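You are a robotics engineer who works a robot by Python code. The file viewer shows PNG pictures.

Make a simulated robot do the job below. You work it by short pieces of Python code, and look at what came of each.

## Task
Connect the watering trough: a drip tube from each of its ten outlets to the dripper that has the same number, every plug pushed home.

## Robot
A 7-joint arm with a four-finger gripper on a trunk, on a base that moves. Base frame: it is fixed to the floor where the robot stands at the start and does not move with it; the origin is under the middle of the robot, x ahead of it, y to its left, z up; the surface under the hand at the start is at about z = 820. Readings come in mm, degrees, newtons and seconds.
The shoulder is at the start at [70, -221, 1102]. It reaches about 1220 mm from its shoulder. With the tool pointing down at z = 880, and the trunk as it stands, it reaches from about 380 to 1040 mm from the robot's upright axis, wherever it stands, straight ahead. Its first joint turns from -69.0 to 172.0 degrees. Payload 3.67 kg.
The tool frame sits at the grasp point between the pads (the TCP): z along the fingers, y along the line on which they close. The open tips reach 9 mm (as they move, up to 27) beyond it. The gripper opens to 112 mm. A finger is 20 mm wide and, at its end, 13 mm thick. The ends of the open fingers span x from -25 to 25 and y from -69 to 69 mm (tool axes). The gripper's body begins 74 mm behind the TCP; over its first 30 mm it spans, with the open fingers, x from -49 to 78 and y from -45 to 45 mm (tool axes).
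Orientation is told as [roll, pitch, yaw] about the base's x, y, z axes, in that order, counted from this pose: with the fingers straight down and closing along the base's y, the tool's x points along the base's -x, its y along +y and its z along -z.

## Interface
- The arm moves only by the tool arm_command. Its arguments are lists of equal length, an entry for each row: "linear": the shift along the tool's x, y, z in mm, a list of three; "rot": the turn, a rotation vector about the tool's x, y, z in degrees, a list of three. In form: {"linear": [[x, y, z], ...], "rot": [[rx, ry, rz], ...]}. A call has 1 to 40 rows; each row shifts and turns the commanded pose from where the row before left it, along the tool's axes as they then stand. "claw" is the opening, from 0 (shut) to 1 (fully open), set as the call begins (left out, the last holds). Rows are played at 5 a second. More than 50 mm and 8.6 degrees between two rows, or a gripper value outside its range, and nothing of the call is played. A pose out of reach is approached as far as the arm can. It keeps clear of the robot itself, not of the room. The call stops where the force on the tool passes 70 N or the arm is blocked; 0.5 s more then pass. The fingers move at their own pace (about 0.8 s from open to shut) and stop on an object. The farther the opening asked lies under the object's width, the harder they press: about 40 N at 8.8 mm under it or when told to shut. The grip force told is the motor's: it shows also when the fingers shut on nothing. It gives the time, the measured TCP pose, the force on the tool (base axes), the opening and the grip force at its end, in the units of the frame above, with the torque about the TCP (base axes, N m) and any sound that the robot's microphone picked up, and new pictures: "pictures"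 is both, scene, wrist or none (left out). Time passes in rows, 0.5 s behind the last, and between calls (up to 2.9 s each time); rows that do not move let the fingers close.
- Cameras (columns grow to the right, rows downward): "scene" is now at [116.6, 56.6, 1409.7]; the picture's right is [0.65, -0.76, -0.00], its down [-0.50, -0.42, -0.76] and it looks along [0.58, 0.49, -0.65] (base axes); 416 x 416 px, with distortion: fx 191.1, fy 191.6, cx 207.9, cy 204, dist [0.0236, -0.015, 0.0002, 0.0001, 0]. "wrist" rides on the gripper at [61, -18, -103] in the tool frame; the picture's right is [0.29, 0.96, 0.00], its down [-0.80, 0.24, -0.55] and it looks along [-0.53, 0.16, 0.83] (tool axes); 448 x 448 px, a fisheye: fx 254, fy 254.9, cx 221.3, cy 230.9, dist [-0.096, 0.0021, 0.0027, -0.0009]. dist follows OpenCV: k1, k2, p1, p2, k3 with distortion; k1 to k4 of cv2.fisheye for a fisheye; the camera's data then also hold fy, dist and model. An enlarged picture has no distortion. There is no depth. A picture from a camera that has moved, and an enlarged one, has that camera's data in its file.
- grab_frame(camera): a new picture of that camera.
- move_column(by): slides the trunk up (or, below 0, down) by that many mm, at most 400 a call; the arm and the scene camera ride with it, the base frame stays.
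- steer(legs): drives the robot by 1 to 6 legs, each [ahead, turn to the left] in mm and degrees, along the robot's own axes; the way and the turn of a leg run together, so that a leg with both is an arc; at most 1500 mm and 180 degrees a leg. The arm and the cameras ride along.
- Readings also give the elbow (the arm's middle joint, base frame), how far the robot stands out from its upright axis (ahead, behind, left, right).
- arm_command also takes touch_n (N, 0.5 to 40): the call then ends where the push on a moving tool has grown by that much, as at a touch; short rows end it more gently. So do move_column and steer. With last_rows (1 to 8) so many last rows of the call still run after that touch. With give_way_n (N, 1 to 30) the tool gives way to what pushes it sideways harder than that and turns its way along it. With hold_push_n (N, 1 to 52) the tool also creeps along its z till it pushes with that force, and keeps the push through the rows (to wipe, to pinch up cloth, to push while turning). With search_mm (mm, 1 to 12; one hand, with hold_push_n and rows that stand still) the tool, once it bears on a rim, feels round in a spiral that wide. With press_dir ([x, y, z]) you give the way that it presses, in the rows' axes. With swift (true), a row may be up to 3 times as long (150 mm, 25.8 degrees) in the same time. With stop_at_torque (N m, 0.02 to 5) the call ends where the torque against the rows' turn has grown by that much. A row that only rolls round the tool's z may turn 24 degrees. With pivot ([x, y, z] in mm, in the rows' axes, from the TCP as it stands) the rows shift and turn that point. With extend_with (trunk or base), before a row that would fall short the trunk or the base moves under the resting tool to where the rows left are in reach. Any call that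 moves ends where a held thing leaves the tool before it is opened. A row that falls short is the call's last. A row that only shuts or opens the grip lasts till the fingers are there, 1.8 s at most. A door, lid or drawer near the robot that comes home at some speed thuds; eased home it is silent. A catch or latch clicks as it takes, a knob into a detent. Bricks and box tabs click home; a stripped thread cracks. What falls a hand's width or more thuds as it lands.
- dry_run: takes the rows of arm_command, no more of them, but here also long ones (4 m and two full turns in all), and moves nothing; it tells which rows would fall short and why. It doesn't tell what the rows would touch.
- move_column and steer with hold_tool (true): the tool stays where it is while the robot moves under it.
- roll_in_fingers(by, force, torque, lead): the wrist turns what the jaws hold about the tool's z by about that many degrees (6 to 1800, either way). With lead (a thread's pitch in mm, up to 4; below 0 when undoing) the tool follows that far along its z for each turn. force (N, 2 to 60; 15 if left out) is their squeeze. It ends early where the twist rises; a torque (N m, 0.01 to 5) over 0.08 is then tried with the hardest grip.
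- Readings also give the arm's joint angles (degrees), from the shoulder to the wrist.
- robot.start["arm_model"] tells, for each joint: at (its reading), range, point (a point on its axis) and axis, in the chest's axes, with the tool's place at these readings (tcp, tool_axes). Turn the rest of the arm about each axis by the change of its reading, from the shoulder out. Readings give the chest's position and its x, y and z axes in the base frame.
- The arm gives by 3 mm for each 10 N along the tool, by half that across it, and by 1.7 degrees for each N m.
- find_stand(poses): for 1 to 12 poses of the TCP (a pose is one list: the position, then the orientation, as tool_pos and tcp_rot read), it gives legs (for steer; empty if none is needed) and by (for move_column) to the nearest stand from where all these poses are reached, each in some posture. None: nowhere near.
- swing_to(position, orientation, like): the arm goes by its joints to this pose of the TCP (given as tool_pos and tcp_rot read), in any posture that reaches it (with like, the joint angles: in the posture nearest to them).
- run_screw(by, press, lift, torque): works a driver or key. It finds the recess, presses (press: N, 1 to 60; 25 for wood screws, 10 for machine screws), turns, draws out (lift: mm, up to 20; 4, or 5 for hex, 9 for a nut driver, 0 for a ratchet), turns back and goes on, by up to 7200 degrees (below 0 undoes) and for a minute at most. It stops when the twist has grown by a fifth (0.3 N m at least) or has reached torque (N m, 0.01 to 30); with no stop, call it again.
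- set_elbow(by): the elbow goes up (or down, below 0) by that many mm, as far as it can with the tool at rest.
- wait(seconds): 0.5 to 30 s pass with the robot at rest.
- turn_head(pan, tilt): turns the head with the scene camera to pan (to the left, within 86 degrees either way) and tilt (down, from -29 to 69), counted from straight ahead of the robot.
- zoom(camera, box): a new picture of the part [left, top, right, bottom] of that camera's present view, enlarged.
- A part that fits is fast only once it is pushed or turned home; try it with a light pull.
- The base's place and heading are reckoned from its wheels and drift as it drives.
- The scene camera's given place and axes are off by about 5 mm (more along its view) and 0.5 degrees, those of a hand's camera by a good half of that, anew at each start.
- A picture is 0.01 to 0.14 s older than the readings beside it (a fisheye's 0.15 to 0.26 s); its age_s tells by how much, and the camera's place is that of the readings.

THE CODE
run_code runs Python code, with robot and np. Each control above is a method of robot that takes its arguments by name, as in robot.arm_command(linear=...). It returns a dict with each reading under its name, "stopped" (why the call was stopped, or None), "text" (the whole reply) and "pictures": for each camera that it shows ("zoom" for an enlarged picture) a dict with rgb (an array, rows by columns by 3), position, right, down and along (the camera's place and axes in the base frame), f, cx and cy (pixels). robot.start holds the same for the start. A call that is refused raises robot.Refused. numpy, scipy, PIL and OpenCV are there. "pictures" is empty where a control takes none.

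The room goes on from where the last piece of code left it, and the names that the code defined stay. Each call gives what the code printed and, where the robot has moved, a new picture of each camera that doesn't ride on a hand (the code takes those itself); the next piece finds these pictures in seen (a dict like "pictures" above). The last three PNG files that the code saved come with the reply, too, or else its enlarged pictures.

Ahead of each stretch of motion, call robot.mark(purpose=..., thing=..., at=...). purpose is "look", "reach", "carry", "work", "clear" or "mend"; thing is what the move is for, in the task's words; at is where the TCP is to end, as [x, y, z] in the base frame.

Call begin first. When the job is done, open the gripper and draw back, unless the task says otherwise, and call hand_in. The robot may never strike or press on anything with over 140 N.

Request:
begin()

```text
The code runs in /workdir/runs/start0.
t: 0.0
tool_pos: [619.9, 146.6, 1123.1]
tcp_rot: [0.0, 0.0, 0.0]
ft_force: [-0.8, -1.0, 0.5]
ft_torque: [0.0, -0.01, 0.0]
grip_width: 112.0
gripper_force: 0.0
joint angles: [157.6, -7.7, 36.5, 99.3, -8.6, -58.5, 41.1]
elbow: [292.0, -130.4, 1565.3]
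trunk travel left (down, up): [-550.0, 290.0]
robot x, y, heading: [0.6, 0.4, -0.2]
stands out: [687.0, 280.0, 300.0, 300.0]
chest position: [-0.0, 1.0, 1102.1]
chest axes: [[1.0, -0.0001, -0.0001], [0.0001, 1.0, 0.0], [0.0001, 0.0, 1.0]]
head pan, tilt: [40.4, 40.8]
at 0 s; pictures: scene
```

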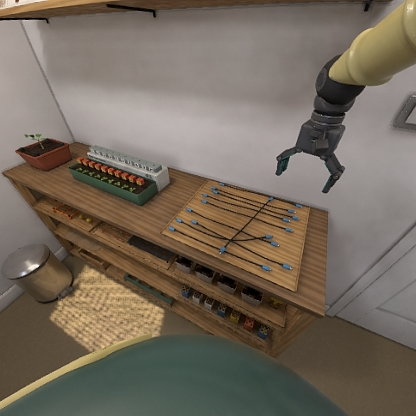

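```python
print(robot.start.keys())
print(robot.start['text'])
print(robot.start['arm_model'])
from PIL import Image
def save(p,name,scale=1):
    im=Image.fromarray(p['rgb'])
    if scale!=1: im=im.resize((int(im.width*scale),int(im.height*scale)),Image.LANCZOS)
    im.save(name)
z=robot.zoom(camera='scene',box=[60,120,180,240]); zp=z['pictures']['zoom']; print({k:v for k,v in zp.items() if k!='rgb'}, zp['rgb'].shape); save(zp,'a.png',2)
z2=robot.zoom(camera='scene',box=[160,160,320,320]); save(z2['pictures']['zoom'],'b.png',2)
w=robot.grab_frame(camera='wrist'); save(w['pictures']['wrist'],'c.png',2);print({k:v for k,v in w['pictures']['wrist'].items() if k!='rgb'})
```

```text
dict_keys(['stopped', 'text', 't', 'tool_pos', 'tcp_rot', 'ft_force', 'ft_torque', 'grip_width', 'gripper_force', 'joint angles', 'elbow', 'trunk travel left (down, up)', 'robot x, y, heading', 'stands out', 'chest position', 'chest axes', 'head pan, tilt', 'pictures', 'arm_model'])
t: 0.0
tool_pos: [619.9, 146.6, 1123.1]
tcp_rot: [0.0, 0.0, 0.0]
ft_force: [-0.8, -1.0, 0.5]
ft_torque: [0.0, -0.01, 0.0]
grip_width: 112.0
gripper_force: 0.0
joint angles: [157.6, -7.7, 36.5, 99.3, -8.6, -58.5, 41.1]
elbow: [292.0, -130.4, 1565.3]
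trunk travel left (down, up): [-550.0, 290.0]
robot x, y, heading: [0.6, 0.4, -0.2]
stands out: [687.0, 280.0, 300.0, 300.0]
chest position: [-0.0, 1.0, 1102.1]
chest axes: [[1.0, -0.0001, -0.0001], [0.0001, 1.0, 0.0], [0.0001, 0.0, 1.0]]
head pan, tilt: [40.4, 40.8]
{'at': [157.59, -7.69, 36.53, 99.25, -8.61, -58.49, 41.12], 'range': [[-66.0, 170.0], [-23.0, 147.0], [-147.0, 147.0], [2.0, 144.0], [-164.0, 164.0], [-115.0, 115.0], [-172.0, 172.0]], 'point': [[69.9, -136.2, 0.1], [69.9, -221.5, 0.1], [128.8, -200.6, 143.0], [292.3, -130.3, 462.6], [408.8, -35.9, 413.2], [618.6, 147.1, 242.7], [618.6, 147.1, 187.7]], 'axis': [[0.0, -1.0, 0.0], [0.9245, 0.0, -0.3812], [0.3777, 0.1338, 0.9162], [-0.5913, 0.7963, 0.1275], [0.6425, 0.5607, -0.5223], [0.6576, -0.7534, 0.0001], [0.0003, 0.0001, -1.0]], 'slides': [False, False, False, False, False, False, False], 'tcp': [618.6, 147.1, 21.2], 'tool_axes': [[-1.0, 0.0001, -0.0003], [0.0001, 1.0, 0.0001], [0.0003, 0.0001, -1.0]]}
{'position': array([ 116.6,   56.6, 1409.7]), 'right': array([ 6.479e-01, -7.618e-01, -1.000e-04]), 'down': array([-0.4979, -0.4234, -0.7569]), 'along': array([ 0.5765,  0.4904, -0.6536]), 'f': 666.2, 'cx': 512.0, 'cy': 290.8, 'age_s': 0.109} (416, 416, 3)
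{'position': array([ 559.6,  128.4, 1225.7]), 'right': array([-2.880e-01,  9.577e-01,  5.000e-04]), 'down': array([0.7977, 0.2396, 0.5533]), 'along': array([ 0.5298,  0.1598, -0.833 ]), 'f': 254.0, 'cx': 221.3, 'cy': 230.9, 'fy': 254.9, 'dist': array([-0.096 ,  0.0021,  0.0027, -0.0009]), 'model': 'fisheye', 'age_s': 0.245}
at 0 s; pictures: a.png, b.png, c.png
```

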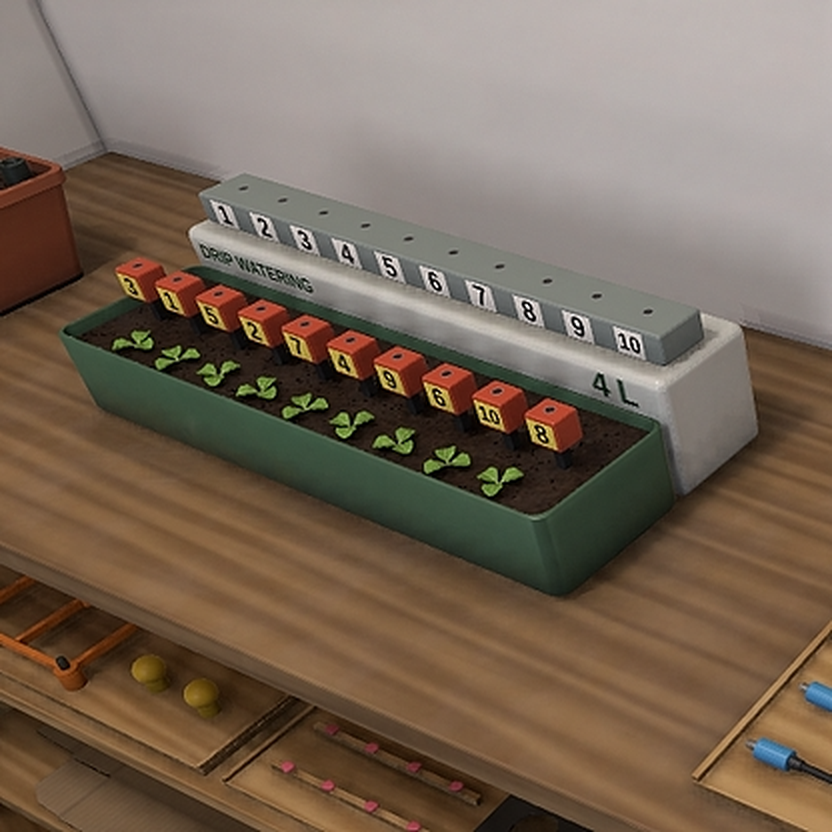

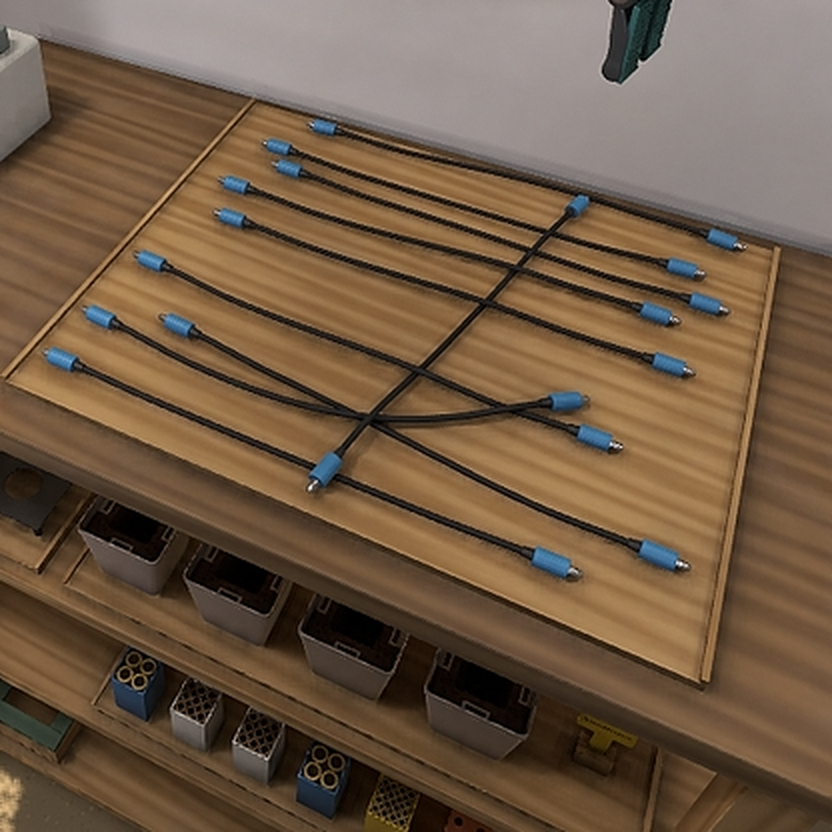

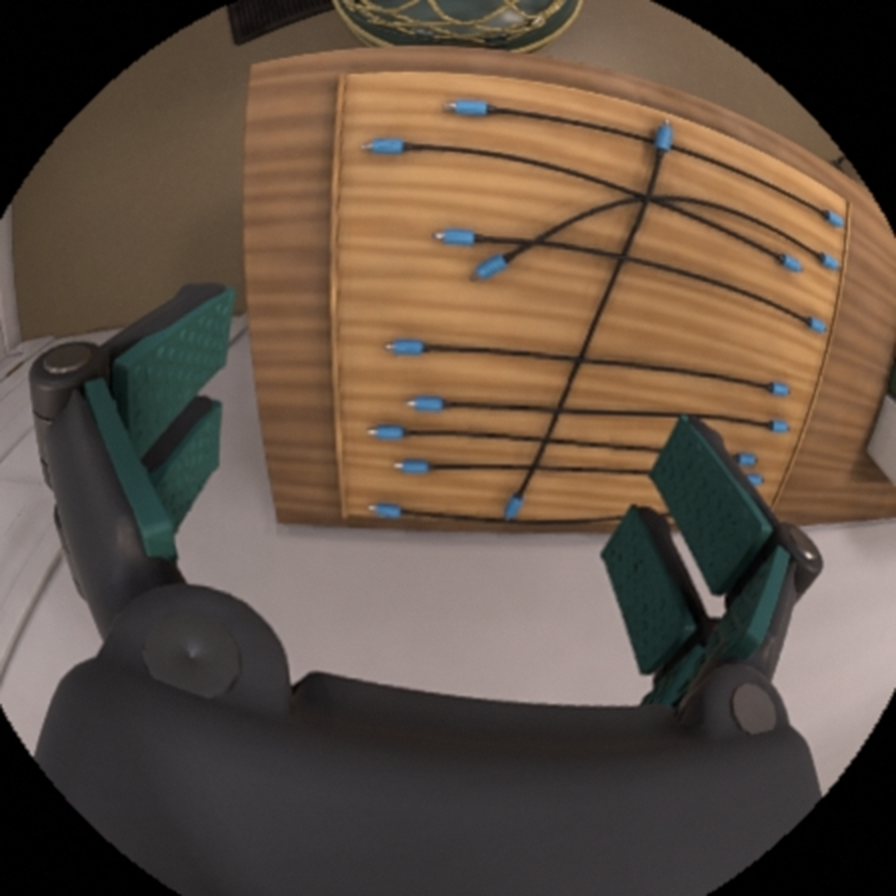

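```python
def zoom(cam,box,name=None,scale=2):
    p=robot.zoom(camera=cam,box=list(map(float,box)))['pictures']['zoom']
    if name: save(p,name,scale)
    return p
za=zoom('scene',[245,235,305,295],'a.png')
zb=zoom('scene',[115,145,175,205],'b.png')
zc=zoom('scene',[70,135,130,195],'c.png')
```

```text
at 0 s; pictures: a.png, b.png, c.png
```

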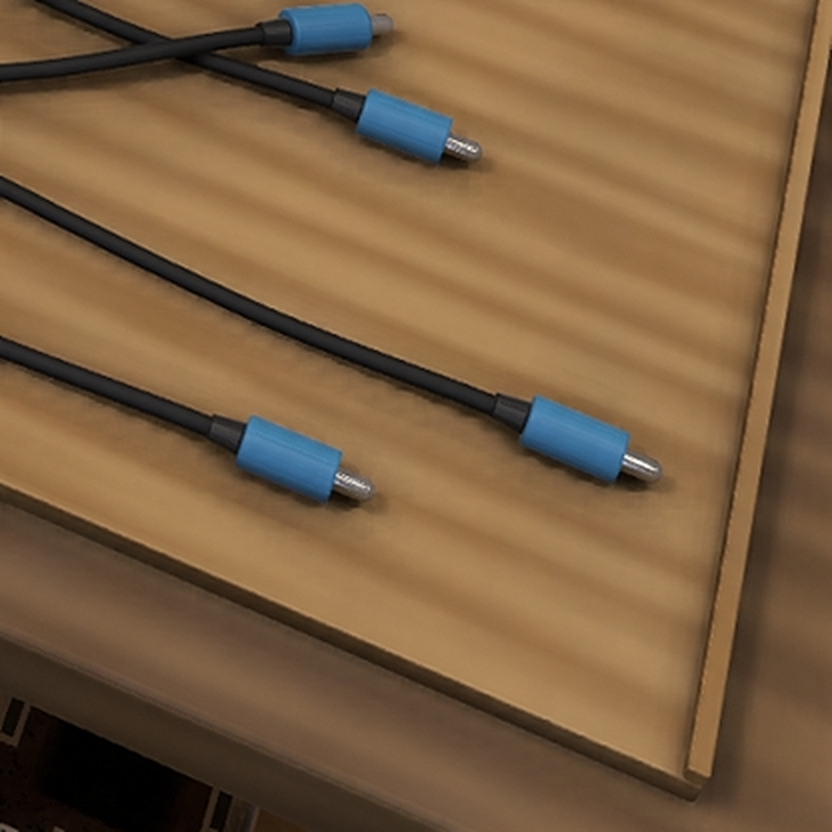

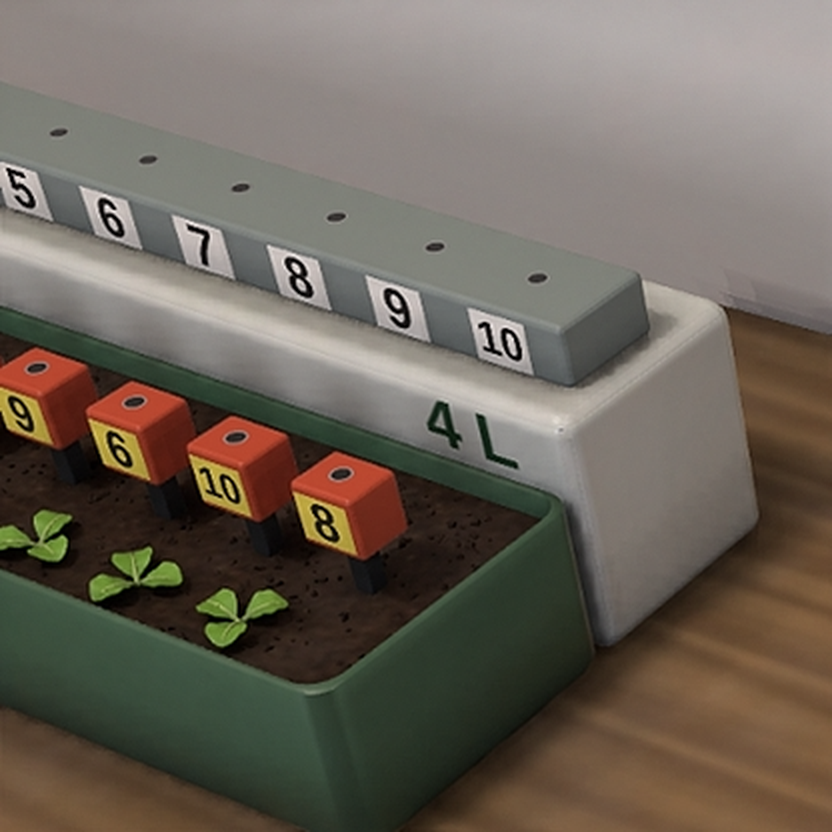

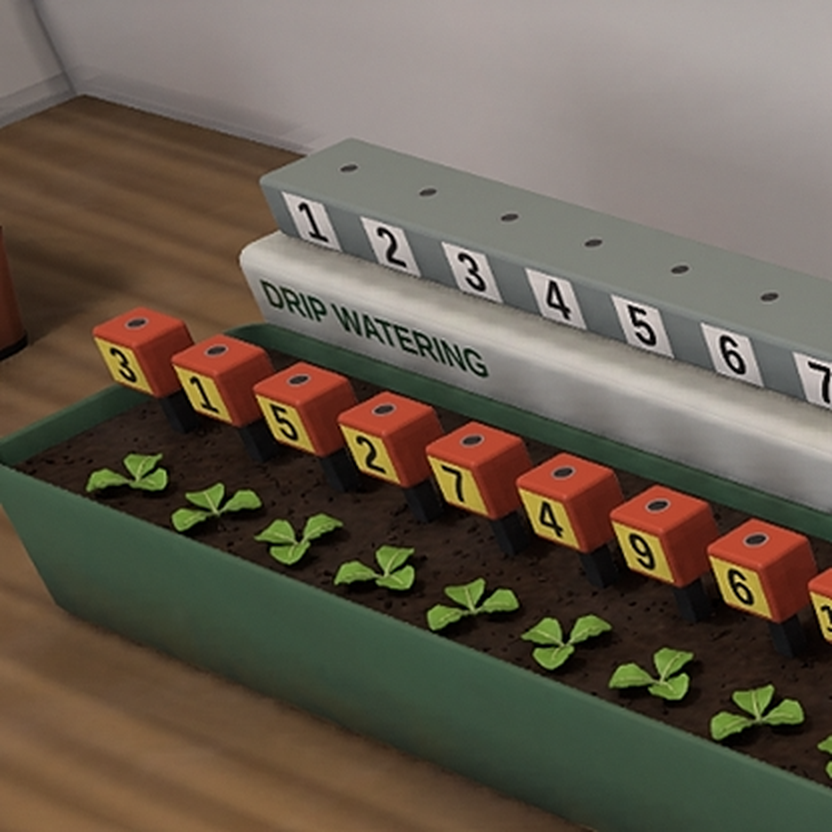

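```python
import cv2, pickle
from scipy.spatial.transform import Rotation as Rot
from scipy.optimize import least_squares
np.set_printoptions(precision=1,suppress=True,linewidth=160)
def camR(p): return np.array([p['right'],p['down'],p['along']],float).T
def ray(p,u,v):
    fx=p['f']; fy=p.get('fy',fx)
    if 'dist' in p and p['dist'] is not None and np.any(p['dist']):
        K=np.array([[fx,0,p['cx']],[0,fy,p['cy']],[0,0,1.]])
        pt=np.array([[[u,v]]],float)
        if p.get('model')=='fisheye':
            x=(u-p['cx'])/fx;y=(v-p['cy'])/fy; td=np.hypot(x,y); k=p['dist']; th=td
            for _ in range(30):
                f=th*(1+k[0]*th**2+k[1]*th**4+k[2]*th**6+k[3]*th**8)-td
                df=1+3*k[0]*th**2+5*k[1]*th**4+7*k[2]*th**6+9*k[3]*th**8
                th-=f/df
            d=np.array([np.sin(th)*x/max(td,1e-9),np.sin(th)*y/max(td,1e-9),np.cos(th)])
        else:
            x,y=cv2.undistortPoints(pt,K,np.array(p['dist'],float))[0,0]; d=np.array([x,y,1])
    else: d=np.array([(u-p['cx'])/fx,(v-p['cy'])/fy,1])
    d=camR(p)@d
    return np.array(p['position'],float),d/np.linalg.norm(d)
def proj(p,X):
    X=np.atleast_2d(np.array(X,float)); c=(X-np.array(p['position']))@camR(p)
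    fx=p['f']; fy=p.get('fy',fx)
    if 'dist' in p and p['dist'] is not None and np.any(p['dist']):
        k=p['dist']
        if p.get('model')=='fisheye':
            r=np.hypot(c[:,0],c[:,1]); th=np.arctan2(r,c[:,2]); td=th*(1+k[0]*th**2+k[1]*th**4+k[2]*th**6+k[3]*th**8)
            x=c[:,0]/r*td;y=c[:,1]/r*td
        else:
            x=c[:,0]/c[:,2];y=c[:,1]/c[:,2]; r2=x*x+y*y; s=1+k[0]*r2+k[1]*r2**2+k[4]*r2**3
            x,y=x*s+2*k[2]*x*y+k[3]*(r2+2*x*x), y*s+k[2]*(r2+2*y*y)+2*k[3]*x*y
    else: x=c[:,0]/c[:,2];y=c[:,1]/c[:,2]
    return np.stack([fx*x+p['cx'],fy*y+p['cy']],1)
def onz(p,u,v,z):
    o,d=ray(p,u,v); return o+d*(z-o[2])/d[2]
def tri(rays):
    A=np.zeros((3,3));b=np.zeros(3)
    for o,d in rays:
        M=np.eye(3)-np.outer(d,d);A+=M;b+=M@o
    X=np.linalg.solve(A,b)
    return X,[float(np.linalg.norm(np.cross(X-o,d))) for o,d in rays]
def d2(u): return (u+.5)/2-.5
W0=w['pictures']['wrist']; Z2=z2['pictures']['zoom']; Z1=zp
S0=robot.start['pictures']['scene']; print({k:v for k,v in S0.items() if k!='rgb'})
pairs={'A_r':((552,562),(470,107)),'B_r':((658,555),(386,146)),'D_r':((597,438),(457,237)),'C_r':((568,401),(490,267)),'E_r':((670,364),(407,347)),'F':((657,314),(427,404)),'G':((706,303),(387,432)),'H':((684,268),(413,466)),'I':((723,239),(385,511)),
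'Xn':((326,469),(664,138)),'Xf':((578,206),(514,507)),'A_l':((62,359),(835,218)),'C_l':((101,317),(829,261)),'B_l':((178,325),(791,263)),'D_l':((151,261),(817,324)),'E_l':((232,217),(780,388)),'F_l':((236,185),(779,426)),'G_l':((289,169),(747,459)),'H_l':((279,148),(755,479))}
for k,(a,b) in pairs.items():
    print(k,tri([ray(Z2,d2(a[0]),d2(a[1])),ray(W0,d2(b[0]),d2(b[1]))]))
for k,a in {'board fl':(6,378),'board fr':(703,684),'board br':(778,246),'board bl':(254,99)}.items(): print(k,onz(Z2,d2(a[0]),d2(a[1]),822))
for k,a in {'trough fr':(556,597),'trough br':(680,497),'trough fl':(103,412),'tank br':(758,432),'corner':(108,152),'edge1':(0,545),'edge2':(520,800)}.items(): print(k,onz(Z1,d2(a[0]),d2(a[1]),812))
```

```text
{'position': array([ 116.6,   56.6, 1409.7]), 'right': array([ 0.6, -0.8, -0. ]), 'down': array([-0.5, -0.4, -0.8]), 'along': array([ 0.6,  0.5, -0.7]), 'f': 191.1, 'cx': 207.9, 'cy': 204.0, 'fy': 191.6, 'dist': array([ 0., -0.,  0.,  0.,  0.]), 'model': 'radial', 'age_s': 0.109}
A_r (array([498.5, 131.5, 840.4]), [0.48353878060491995, 0.48353878060490424])
B_r (array([548.1,  82. , 838.6]), [1.2102588706979476, 1.2102588706979707])
D_r (array([606.9, 153.7, 839.8]), [0.12858255758728795, 0.12858255758723186])
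C_r (array([622.3, 184.5, 842. ]), [0.42186490257267584, 0.42186490257270304])
E_r (array([706.2, 142.3, 840.6]), [0.04114977975616475, 0.041149779756228626])
F (array([752.8, 172.1, 838.4]), [0.1854058036190654, 0.1854058036190047])
G (array([788.2, 146.2, 840.3]), [0.46824158819746853, 0.4682415881974779])
H (array([816.3, 176.7, 840.7]), [0.2908279519714829, 0.290827951971523])
I (array([877.5, 165.1, 838.1]), [0.7960387155969444, 0.7960387155968272])
Xn (array([458.1, 279.9, 847. ]), [0.24829858472895058, 0.24829858472892521])
Xf (array([833.6, 282.1, 841.7]), [1.1571103502424462, 1.157110350242339])
A_l (array([409.7, 491.8, 845.5]), [0.00205573865325972, 0.002055738653399672])
C_l (array([459.7, 502.7, 844.3]), [0.03950321192967731, 0.03950321192964635])
B_l (array([493.4, 451.3, 843.1]), [0.08103379601525429, 0.0810337960154636])
D_l (array([530.8, 517.7, 845.2]), [0.1528265201638735, 0.15282652016404633])
E_l (array([615.5, 502. , 847.7]), [0.025287839072939973, 0.025287839073027136])
F_l (array([653.5, 530.6, 846.1]), [0.2353020954543519, 0.2353020954544943])
G_l (array([702.8, 508.5, 847.3]), [0.7503475476704222, 0.7503475476703845])
H_l (array([719.8, 534.5, 850.3]), [1.2602151113253, 1.2602151113252922])
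board fl [381.  528.1 822. ]
board fr [496.1  28.8 822. ]
board br [921.  128.4 822. ]
board bl [800.  632.7 822. ]
trough fr [426.4 736.9 812. ]
trough br [551.9 762.1 812. ]
trough fl [ 322.6 1206.4  812. ]
tank br [645.6 782.8 812. ]
corner [ 542.5 1737.9  812. ]
edge1 [ 203.7 1084.8  812. ]
edge2 [308.6 602.2 812. ]
at 0 s; pictures: none, as the robot has not moved
```

```python
zg=zoom('scene',[255,75,375,195],'a.png')
zw=zoom('wrist',[180,90,300,210],'b.png')
zx=zoom('scene',[195,205,255,265],'c.png')
print({k:v for k,v in zw.items() if k!='rgb'}, zw['rgb'].shape)
```

```text
{'position': array([ 559.6,  128.4, 1225.7]), 'right': array([-0.3,  1. ,  0. ]), 'down': array([0.8, 0.2, 0.6]), 'along': array([ 0.5,  0.2, -0.8]), 'f': 751.8, 'cx': 152.9, 'cy': 509.9, 'age_s': 0.245} (448, 448, 3)
at 0 s; pictures: a.png, b.png, c.png
```

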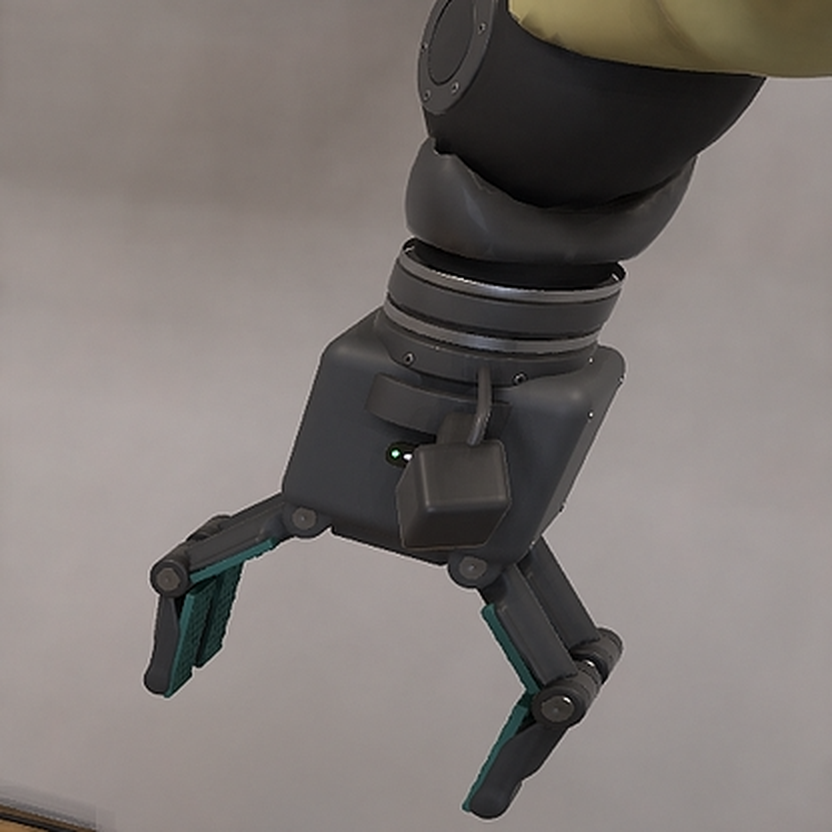

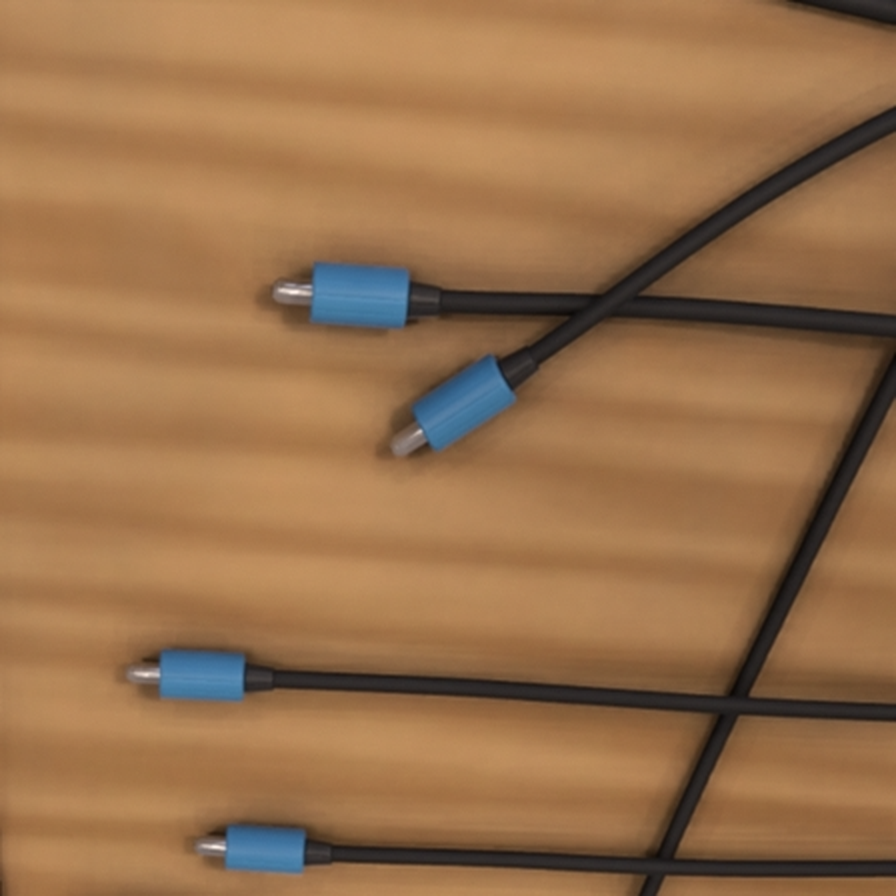

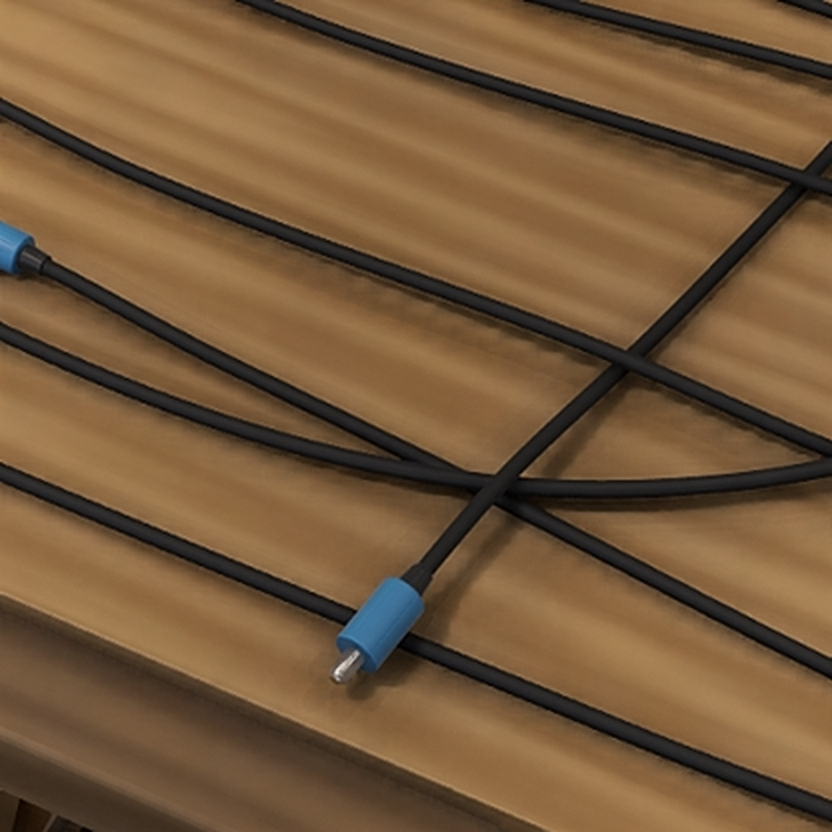

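```python
def vert(p,bot,top,z0):
    B=onz(p,d2(bot[0]),d2(bot[1]),z0)
    X,e=tri([ray(p,d2(top[0]),d2(top[1])),(B,np.array([0,0,1.]))]); return X,e
print('tank back right',vert(zb,(758,522),(724,305),820))
print('tank front right',vert(zb,(607,646),(567,428),820))
print('trough back right',vert(zb,(595,655),(558,497),820))
print('trough front right',vert(Z1,(556,597),(537,520),820))
for k,(a,b) in {'tip':((272,292),(312,294)),'body':((312,294),(409,298)),'relief':((409,298),(441,300)),'dia':((360,265),(358,326))}.items():
    print(k,np.linalg.norm(onz(zw,d2(a[0]),d2(a[1]),836)-onz(zw,d2(b[0]),d2(b[1]),836)))
outs=[(zc,349,168),(zc,428,192),(zc,509,217),(zc,593,243),(zc,680,269),(zc,770,297),(zb,240,188),(zb,336,217),(zb,435,247),(zb,537,278)]
drs=[(zc,136,323),(zc,216,351),(zc,299,380),(zc,384,409),(zc,472,441),(zc,563,472),(zc,658,506),(zb,134,402),(zb,236,437),(zb,341,474)]
th=np.radians(13);Tb=np.array([[np.cos(th),np.sin(th),0],[-np.sin(th),np.cos(th),0],[0,0,1]])
for z in (940,955):
    print(z,np.array([Tb@onz(p,d2(u),d2(v),z) for p,u,v in outs]).T)
for z in (905,920):
    print(z,np.array([Tb@onz(p,d2(u),d2(v),z) for p,u,v in drs]).T)
```

```text
tank back right (array([637.1, 770.6, 915.6]), [0.023850409863320533, 0.023850409863314548])
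tank front right (array([549.1, 751.4, 913.3]), [0.933703179913337, 0.9337031799135665])
trough back right (array([541.6, 751.2, 889.2]), [0.5279943346958237, 0.5279943346957311])
trough front right (array([423.4, 727.2, 884.5]), [1.3322660248826266, 1.3322660248823923])
tip 9.427275744870313
body 22.900083022704568
relief 7.582563534077424
dia 13.076063878131336
940 [[ 753.5  752.8  751.8  750.8  750.3  749.1  748.2  747.5  746.9  746.1]
 [1075.  1027.5  980.1  932.4  885.2  837.3  790.4  743.1  695.9  648.9]
 [ 940.   940.   940.   940.   940.   940.   940.   940.   940.   940. ]]
955 [[ 733.5  732.8  731.8  730.8  730.3  729.2  728.3  727.7  727.   726.3]
 [1041.6  995.6  949.7  903.5  857.9  811.5  766.1  720.3  674.6  629.1]
 [ 955.   955.   955.   955.   955.   955.   955.   955.   955.   955. ]]
905 [[ 662.8  662.   661.3  660.9  659.5  659.2  658.   657.4  656.9  656. ]
 [1105.6 1056.7 1007.6  959.5  910.2  862.2  812.9  764.7  716.2  667.6]
 [ 905.   905.   905.   905.   905.   905.   905.   905.   905.   905. ]]
920 [[ 646.9  646.1  645.4  645.   643.7  643.3  642.2  641.6  641.1  640.3]
 [1073.6 1026.1  978.5  931.9  884.   837.4  789.6  742.9  695.7  648.6]
 [ 920.   920.   920.   920.   920.   920.   920.   920.   920.   920. ]]
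at 0 s; pictures: none, as the robot has not moved
```

```python
AM=robot.start['arm_model']
q0=np.array(AM['at']);PT=np.array(AM['point']);AX=np.array(AM['axis']);AX=AX/np.linalg.norm(AX,axis=1)[:,None];RG=np.array(AM['range'])
def fk(q,full=False):
    R=np.eye(3);t=np.zeros(3);pts=[];axs=[]
    for i in range(7):
        pts.append(R@PT[i]+t);axs.append(R@AX[i])
        Ri=Rot.from_rotvec(AX[i]*np.radians(q[i]-q0[i])).as_matrix()
        t=R@(PT[i]-Ri@PT[i])+t;R=R@Ri
    p=R@np.array(AM['tcp'])+t;Rt=R@np.array(AM['tool_axes']).T
    return (p,Rt,np.array(pts),np.array(axs)) if full else (p,Rt)
def ik(p,R,qs,it=60,pull=0.0):
    q=np.array(qs,float)
    for _ in range(it):
        pc,Rc,pts,axs=fk(q,True)
        e=np.r_[(p-pc)/300,Rot.from_matrix(R@Rc.T).as_rotvec()]
        J=np.vstack([np.cross(axs,pc-pts).T/300,axs.T])
        Jp=J.T@np.linalg.inv(J@J.T+1e-3*np.eye(6))
        dq=Jp@e
        if pull:
            u=(q-RG.mean(1))/((RG[:,1]-RG[:,0])/2)
            dq+=(np.eye(7)-np.linalg.pinv(J)@J)@(-pull*u**3)
        n=np.abs(dq).max()
        if n>.3:dq*=.3/n
        q=np.clip(q+np.degrees(dq),RG[:,0],RG[:,1])
        if n<1e-4:break
    pc,Rc=fk(q)
    return q,np.linalg.norm(p-pc)+300*np.linalg.norm(Rot.from_matrix(R@Rc.T).as_rotvec())
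R0=np.diag([-1.,1,-1])
def rpy2R(r): return Rot.from_euler('xyz',r,degrees=True).as_matrix()@R0
def R2rpy(R): return Rot.from_matrix(R@R0.T).as_euler('xyz',degrees=True)
def frame(z,x):
    z=np.array(z,float);z/=np.linalg.norm(z);x=np.array(x,float);x=x-z*(x@z);x/=np.linalg.norm(x);return np.stack([x,np.cross(z,x),z],1)
def Rh(az,pitch): # tool points to azimuth az, pitched down by pitch; camera side up
    a=np.radians(az);p=np.radians(pitch);h=np.array([np.cos(a),np.sin(a),0])
    return frame(h*np.cos(p)+[0,0,-np.sin(p)],h*np.sin(p)+[0,0,np.cos(p)])
for k,a in {'edge1':(0,545),'edge2':(520,800)}.items(): print(k,Tb@onz(Z1,d2(a[0]),d2(a[1]),820))
for k,a in {'e3':(0,415),'e4':(830,790),'back':(830,252),'back2':(100,52)}.items(): print(k,Tb@onz(Z2,d2(a[0]),d2(a[1]),820))
for k,(a,b) in pairs.items(): print(k,Tb@onz(Z2,d2(a[0]),d2(a[1]),836),Tb@onz(W0,d2(b[0]),d2(b[1]),836))
# gripper body corners (tool frame) on planes y=+-45
Rt=rpy2R(robot.start['tcp_rot']);pt=np.array(robot.start['tool_pos'])
def tool_hit(p,u,v,ax,val):
    o,d=ray(p,d2(u),d2(v));o=Rt.T@(o-pt);d=Rt.T@d;return o+d*(val-o[ax])/d[ax]
for k,(u,v,ax,val) in {'L bottom':(283,495,1,45),'L top':(325,350,1,45),'R top near':(590,400,1,-45),'R top far':(626,355,1,-45),'R bottom near':(510,565,1,-45),'R bot far':(555,510,1,-45),'pinL':(303,520,0,25),'pinR':(470,568,0,25),'kneeL':(168,578,0,25),'kneeR':(558,708,0,25),'tipL':(166,697,0,25),'tipR':(465,810,0,25),'ringL':(385,300,0,0),'ringR':(615,310,0,0),'ballL':(405,200,0,0),'ballR':(690,200,0,0)}.items(): print(k,tool_hit(zg,u,v,ax,val))
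```

```text
edge1 [438.3 998.  820. ]
edge2 [432.  510.8 820. ]
e3 [460.4 411.7 820. ]
e4 [ 462.2 -154.7  820. ]
back [ 941.5 -123.9  820. ]
back2 [929.8 637.8 820. ]
A_r [518.3  16.3 836. ] [514.5  15.7 836. ]
B_r [554.3 -42.5 836. ] [552.3 -44.9 836. ]
D_r [629.3  13.  836. ] [626.5  13.5 836. ]
C_r [653.3  39.5 836. ] [649.1  40.8 836. ]
E_r [724.9 -20.6 836. ] [721.8 -20.5 836. ]
F [774.9  -1.9 836. ] [773.5  -1.4 836. ]
G [806.  -34.9 836. ] [803.5 -35.7 836. ]
H [841. -12. 836.] [838.4 -11.3 836. ]
I [895. -36. 836.] [894.  -37.5 836. ]
Xn [517.  172.6 836. ] [507.4 174.3 836. ]
Xf [882.3  86.9 836. ] [880.7  89.8 836. ]
A_l [516.3 393.1 836. ] [508.2 396.8 836. ]
C_l [567.4 391.7 836. ] [560.7 394.7 836. ]
B_l [588.  332.6 836. ] [582.4 334.8 836. ]
D_l [642.1 391.  836. ] [635.  394.2 836. ]
E_l [724.8 357.4 836. ] [716.9 361.6 836. ]
F_l [767.2 375.8 836. ] [761.2 380.2 836. ]
G_l [811.8 342.8 836. ] [806.5 348.4 836. ]
H_l [837.7 366.  836. ] [832.1 374.2 836. ]
L bottom [ -8.9  45.  -72.1]
L top [  -4.7   45.  -126.6]
R top near [  64.9  -45.  -150.8]
R top far [  28.3  -45.  -153.3]
R bottom near [  78.5  -45.  -107. ]
R bot far [  28.7  -45.  -106.3]
pinL [ 25.   26.9 -79.8]
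pinR [ 25.  -28.7 -79.8]
kneeL [ 25.   68.  -43.6]
kneeR [ 25.  -70.3 -42.6]
tipL [25.  56.3  5.2]
tipR [ 25.  -58.7   5.9]
ringL [   0.    30.  -147.2]
ringR [   0.   -34.5 -156.9]
ballL [   0.    33.9 -176.7]
ballR [   0.   -40.7 -188.2]
at 0 s; pictures: none, as the robot has not moved
```

```python
def Rz(a): return Rot.from_euler('z',a,degrees=True).as_matrix()
Rd=lambda tipaz: Rh(tipaz+180,90)   # tool down, plug tip (tool -x) toward tipaz
poses={}
for k,p in {'pA':(516,30,855),'pI':(895,-20,855),'pE':(722,-5,855)}.items(): poses[k]=(np.array(p,float),Rd(-90))
for k,y in {'o1':1075,'o5':885,'o10':649}.items():
    for az in (45,70):
        R=Rh(az,8);poses[f'{k}_{az}']=(np.array([750,y,970.])-20*R[:,2],R)
for k,y in {'d1':1075,'d5':885,'d10':649}.items():
    for az in (0,20):
        R=Rh(az,3);poses[f'{k}_{az}']=(np.array([643,y,950.])-20*R[:,2],R)
for k,y in {'s1':1075,'s10':649}.items(): poses[k]=(np.array([520,y,855.]),Rd(180))
rng=np.random.default_rng(0)
def best(p,R,stand):
    X,Y,h,cz=stand;Q=Rz(h);pc=Q.T@(p-np.array([X,Y,cz]));Rc=Q.T@R
    res=[]
    for s in ([157,-7,36,99,-8,-58,41],[100,30,40,100,0,-30,0],[60,40,30,100,0,30,0],[120,40,60,100,60,-60,-60],[120,40,60,100,-60,-60,60]):
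        q,e=ik(pc,Rc,s,it=50,pull=.15)
        if e<3: res.append((np.min(np.minimum(q-RG[:,0],RG[:,1]-q)),q))
    return max(res,key=lambda r:r[0]) if res else (-1,None)
import time;t=time.time()
for stand in [(40,680,0,1102),(40,600,0,1102),(40,760,0,1102),(0,680,0,1200),(60,680,0,1200),(60,600,20,1150)]:
    print(stand,' '.join(f'{k}:{best(p,R,stand)[0]:.0f}' for k,(p,R) in poses.items()),time.time()-t)
```

```text
(40, 680, 0, 1102) pA:28 pI:51 pE:40 o1_45:31 o1_70:37 o5_45:21 o5_70:29 o10_45:13 o10_70:25 d1_0:5 d1_20:17 d5_0:20 d5_20:13 d10_0:-1 d10_20:-1 s1:10 s10:9 4.734162330627441
(40, 600, 0, 1102) pA:20 pI:49 pE:39 o1_45:22 o1_70:28 o5_45:27 o5_70:34 o10_45:14 o10_70:25 d1_0:-1 d1_20:9 d5_0:14 d5_20:21 d10_0:5 d10_20:1 s1:1 s10:14 9.208086013793945
(40, 760, 0, 1102) pA:37 pI:38 pE:43 o1_45:30 o1_70:36 o5_45:17 o5_70:26 o10_45:13 o10_70:26 d1_0:12 d1_20:24 d5_0:12 d5_20:6 d10_0:-1 d10_20:-1 s1:17 s10:6 13.230153799057007
(0, 680, 0, 1200) pA:34 pI:39 pE:47 o1_45:31 o1_70:35 o5_45:30 o5_70:38 o10_45:22 o10_70:33 d1_0:11 d1_20:20 d5_0:27 d5_20:21 d10_0:9 d10_20:7 s1:10 s10:16 17.283607006072998
(60, 680, 0, 1200) pA:28 pI:56 pE:45 o1_45:31 o1_70:36 o5_45:23 o5_70:30 o10_45:14 o10_70:25 d1_0:10 d1_20:19 d5_0:23 d5_20:16 d10_0:3 d10_20:1 s1:9 s10:9 21.023364782333374
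(60, 600, 20, 1150) pA:16 pI:50 pE:40 o1_45:34 o1_70:37 o5_45:16 o5_70:22 o10_45:4 o10_70:14 d1_0:13 d1_20:24 d5_0:19 d5_20:13 d10_0:-1 d10_20:-1 s1:21 s10:3 24.151857376098633
at 0 s; pictures: none, as the robot has not moved
```

```python
for stand in [(-40,700,0,1200),(-40,760,0,1200),(-40,740,0,1280),(0,740,0,1280),(-20,760,-15,1220),(-80,720,0,1200),(-20,820,-25,1220)]:
    print(stand,' '.join(f'{k}:{best(p,R,stand)[0]:.0f}' for k,(p,R) in poses.items()))
for k,(p,R) in poses.items(): print(k,best(p,R,(-30,740,0,1220))[1])
zs=zoom('scene',[0,0,416,416],'a.png')
```

```text
(-40, 700, 0, 1200) pA:40 pI:-1 pE:50 o1_45:32 o1_70:36 o5_45:34 o5_70:43 o10_45:27 o10_70:39 d1_0:14 d1_20:23 d5_0:28 d5_20:23 d10_0:12 d10_20:10 s1:12 s10:20
(-40, 760, 0, 1200) pA:44 pI:-1 pE:54 o1_45:39 o1_70:43 o5_45:31 o5_70:41 o10_45:27 o10_70:41 d1_0:18 d1_20:30 d5_0:24 d5_20:19 d10_0:9 d10_20:9 s1:18 s10:18
(-40, 740, 0, 1280) pA:47 pI:-1 pE:61 o1_45:36 o1_70:39 o5_45:36 o5_70:46 o10_45:32 o10_70:44 d1_0:19 d1_20:28 d5_0:31 d5_20:26 d10_0:16 d10_20:16 s1:16 s10:22
(0, 740, 0, 1280) pA:43 pI:-1 pE:57 o1_45:37 o1_70:41 o5_45:31 o5_70:40 o10_45:27 o10_70:39 d1_0:18 d1_20:28 d5_0:27 d5_20:22 d10_0:12 d10_20:12 s1:15 s10:17
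(-20, 760, -15, 1220) pA:45 pI:-1 pE:54 o1_45:23 o1_70:25 o5_45:37 o5_70:43 o10_45:34 o10_70:47 d1_0:8 d1_20:17 d5_0:28 d5_20:25 d10_0:15 d10_20:15 s1:3 s10:24
(-80, 720, 0, 1200) pA:43 pI:-1 pE:56 o1_45:34 o1_70:37 o5_45:38 o5_70:48 o10_45:32 o10_70:46 d1_0:16 d1_20:26 d5_0:29 d5_20:25 d10_0:15 d10_20:14 s1:14 s10:24
(-20, 820, -25, 1220) pA:54 pI:-1 pE:28 o1_45:19 o1_70:19 o5_45:38 o5_70:36 o10_45:40 o10_70:51 d1_0:7 d1_20:15 d5_0:27 d5_20:25 d10_0:18 d10_20:20 s1:0 s10:28
pA [124.6  21.8 -41.  100.4  44.9 -32.7   9.2]
pI None
pE [116.5  30.5 -21.9  67.6  10.  -45.6  46.7]
o1_45 [ 67.8  13.9  90.4 100.  -11.2  41.6  82.5]
o1_70 [72.7 17.6 87.8 92.9 -3.3  6.6 77.2]
o5_45 [ 60.7  34.1  98.8 112.8  -7.6  32.8  74.1]
o5_70 [ 90.3  33.3  64.6 103.1  87.8 -16.7  -3.4]
o10_45 [105.6  49.1  42.5 117.2 122.3 -34.2 -31.5]
o10_70 [104.2  49.   44.4 104.4  55.  -32.6  28.9]
d1_0 [ 50.6  -4.9  93.4  98.  -37.1  98.4  79.5]
d1_20 [ 54.9   4.4  90.7 106.5 -30.   80.1  81.9]
d5_0 [  36.4   13.6  106.9  118.4  135.9  -88.2 -111.5]
d5_20 [ 62.1  25.9  83.6 123.7 -28.4  79.6  90.5]
d10_0 [ 55.1  45.9  89.4 133.5 147.7 -88.3 -88.4]
d10_20 [ 81.1  52.6  61.1 134.1 144.6 -69.  -68.9]
s1 [91.3 -7.  72.6 91.8 90.8 72.4 98.5]
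s10 [108.2  34.5  50.  126.3  84.9  57.6  88. ]
at 0 s; pictures: a.png
```

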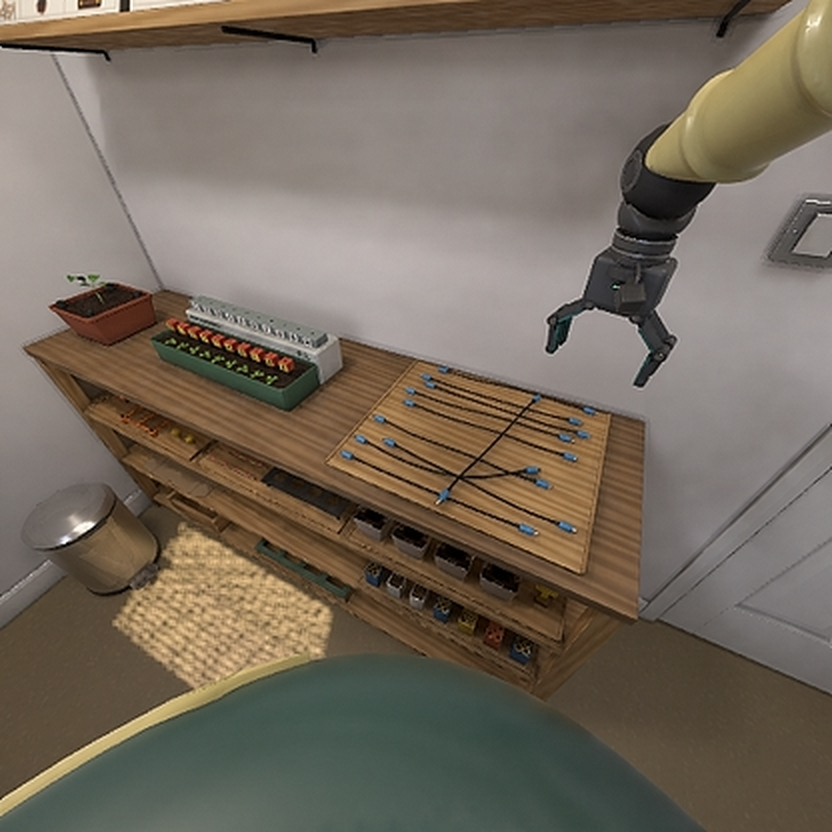

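```python
goal=Tb.T@np.array([-10,700,0.]);ang=np.degrees(np.arctan2(goal[1],goal[0]));L=np.hypot(*goal[:2])
end=goal+Rz(12.5)@np.array([619.9,146.6,1123.1])
print(goal,ang,L,end)
robot.mark(purpose='reach',thing='drip tubes and watering trough',at=end.tolist())
r=robot.steer(legs=[[0,float(ang)],[float(L),0],[0,float(12.5-ang)]])
print(r['text'])
WA=robot.grab_frame(camera='wrist')['pictures']['wrist'];save(WA,'a.png',2)
```

```text
[-167.2  679.8    0. ] 103.81845546168861 700.0714249274855 [ 406.3  957.1 1123.1]
t: 12.0
tool_pos: [374.9, 951.0, 1123.3]
tcp_rot: [0.0, 0.1, 14.3]
ft_force: [-0.6, 0.3, 0.1]
ft_torque: [-0.02, -0.01, 0.01]
grip_width: 112.0
gripper_force: 0.0
joint angles: [157.6, -7.7, 36.5, 99.3, -8.5, -58.5, 41.0]
elbow: [126.7, 602.2, 1566.3]
trunk travel left (down, up): [-550.0, 290.0]
robot x, y, heading: [-190.9, 655.5, 14.4]
stands out: [687.0, 280.0, 300.0, 300.0]
chest position: [-188.7, 655.5, 1101.7]
chest axes: [[0.9691, 0.2467, -0.0001], [-0.2467, 0.9691, -0.0001], [0.0001, 0.0001, 1.0]]
head pan, tilt: [40.4, 40.8]
at 12 s; pictures: scene, a.png
```

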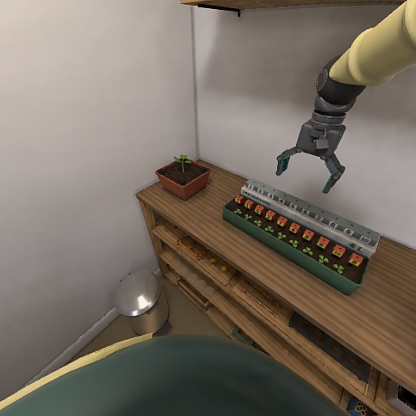

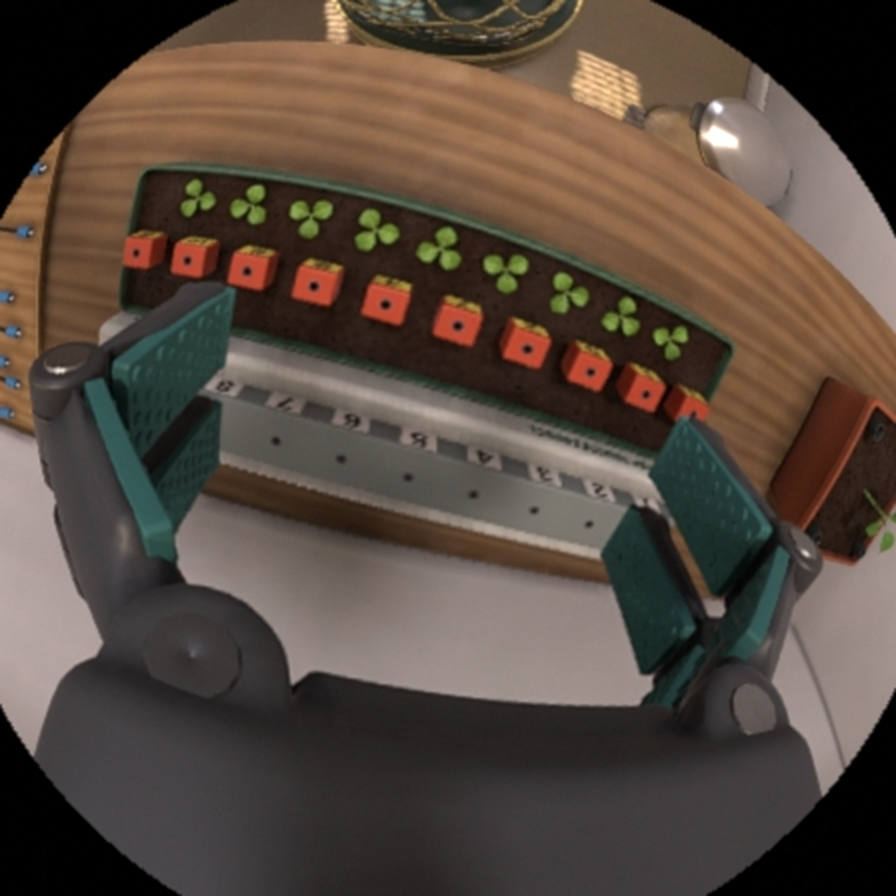

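```python
ST=r
def state(rr): return np.array(rr['tool_pos'],float),rpy2R(rr['tcp_rot'])
views=[]
def snap(cam,box,name=None,scale=2):
    rr=robot.zoom(camera=cam,box=list(map(float,box)));p=rr['pictures']['zoom'];p['cam']=cam
    p['tp'],p['tR']=state(ST);views.append(p)
    if name: save(p,name,scale)
    return p
v1=snap('scene',[220,170,300,250],'a.png');v2=snap('scene',[295,205,375,285],'b.png')
v3=snap('wrist',[50,95,210,255]);v4=snap('wrist',[200,125,360,285])
Image.fromarray(np.hstack([v3['rgb'],v4['rgb']])).resize((1792,896),Image.LANCZOS).save('c.png')
print(robot.zoom(camera='scene',box=[220,170,300,250]).keys())
```

```text
dict_keys(['stopped', 'text', '5.22 times; it has an f, cx and cy of its own', 'pictures'])
at 12 s; pictures: a.png, b.png, c.png
```

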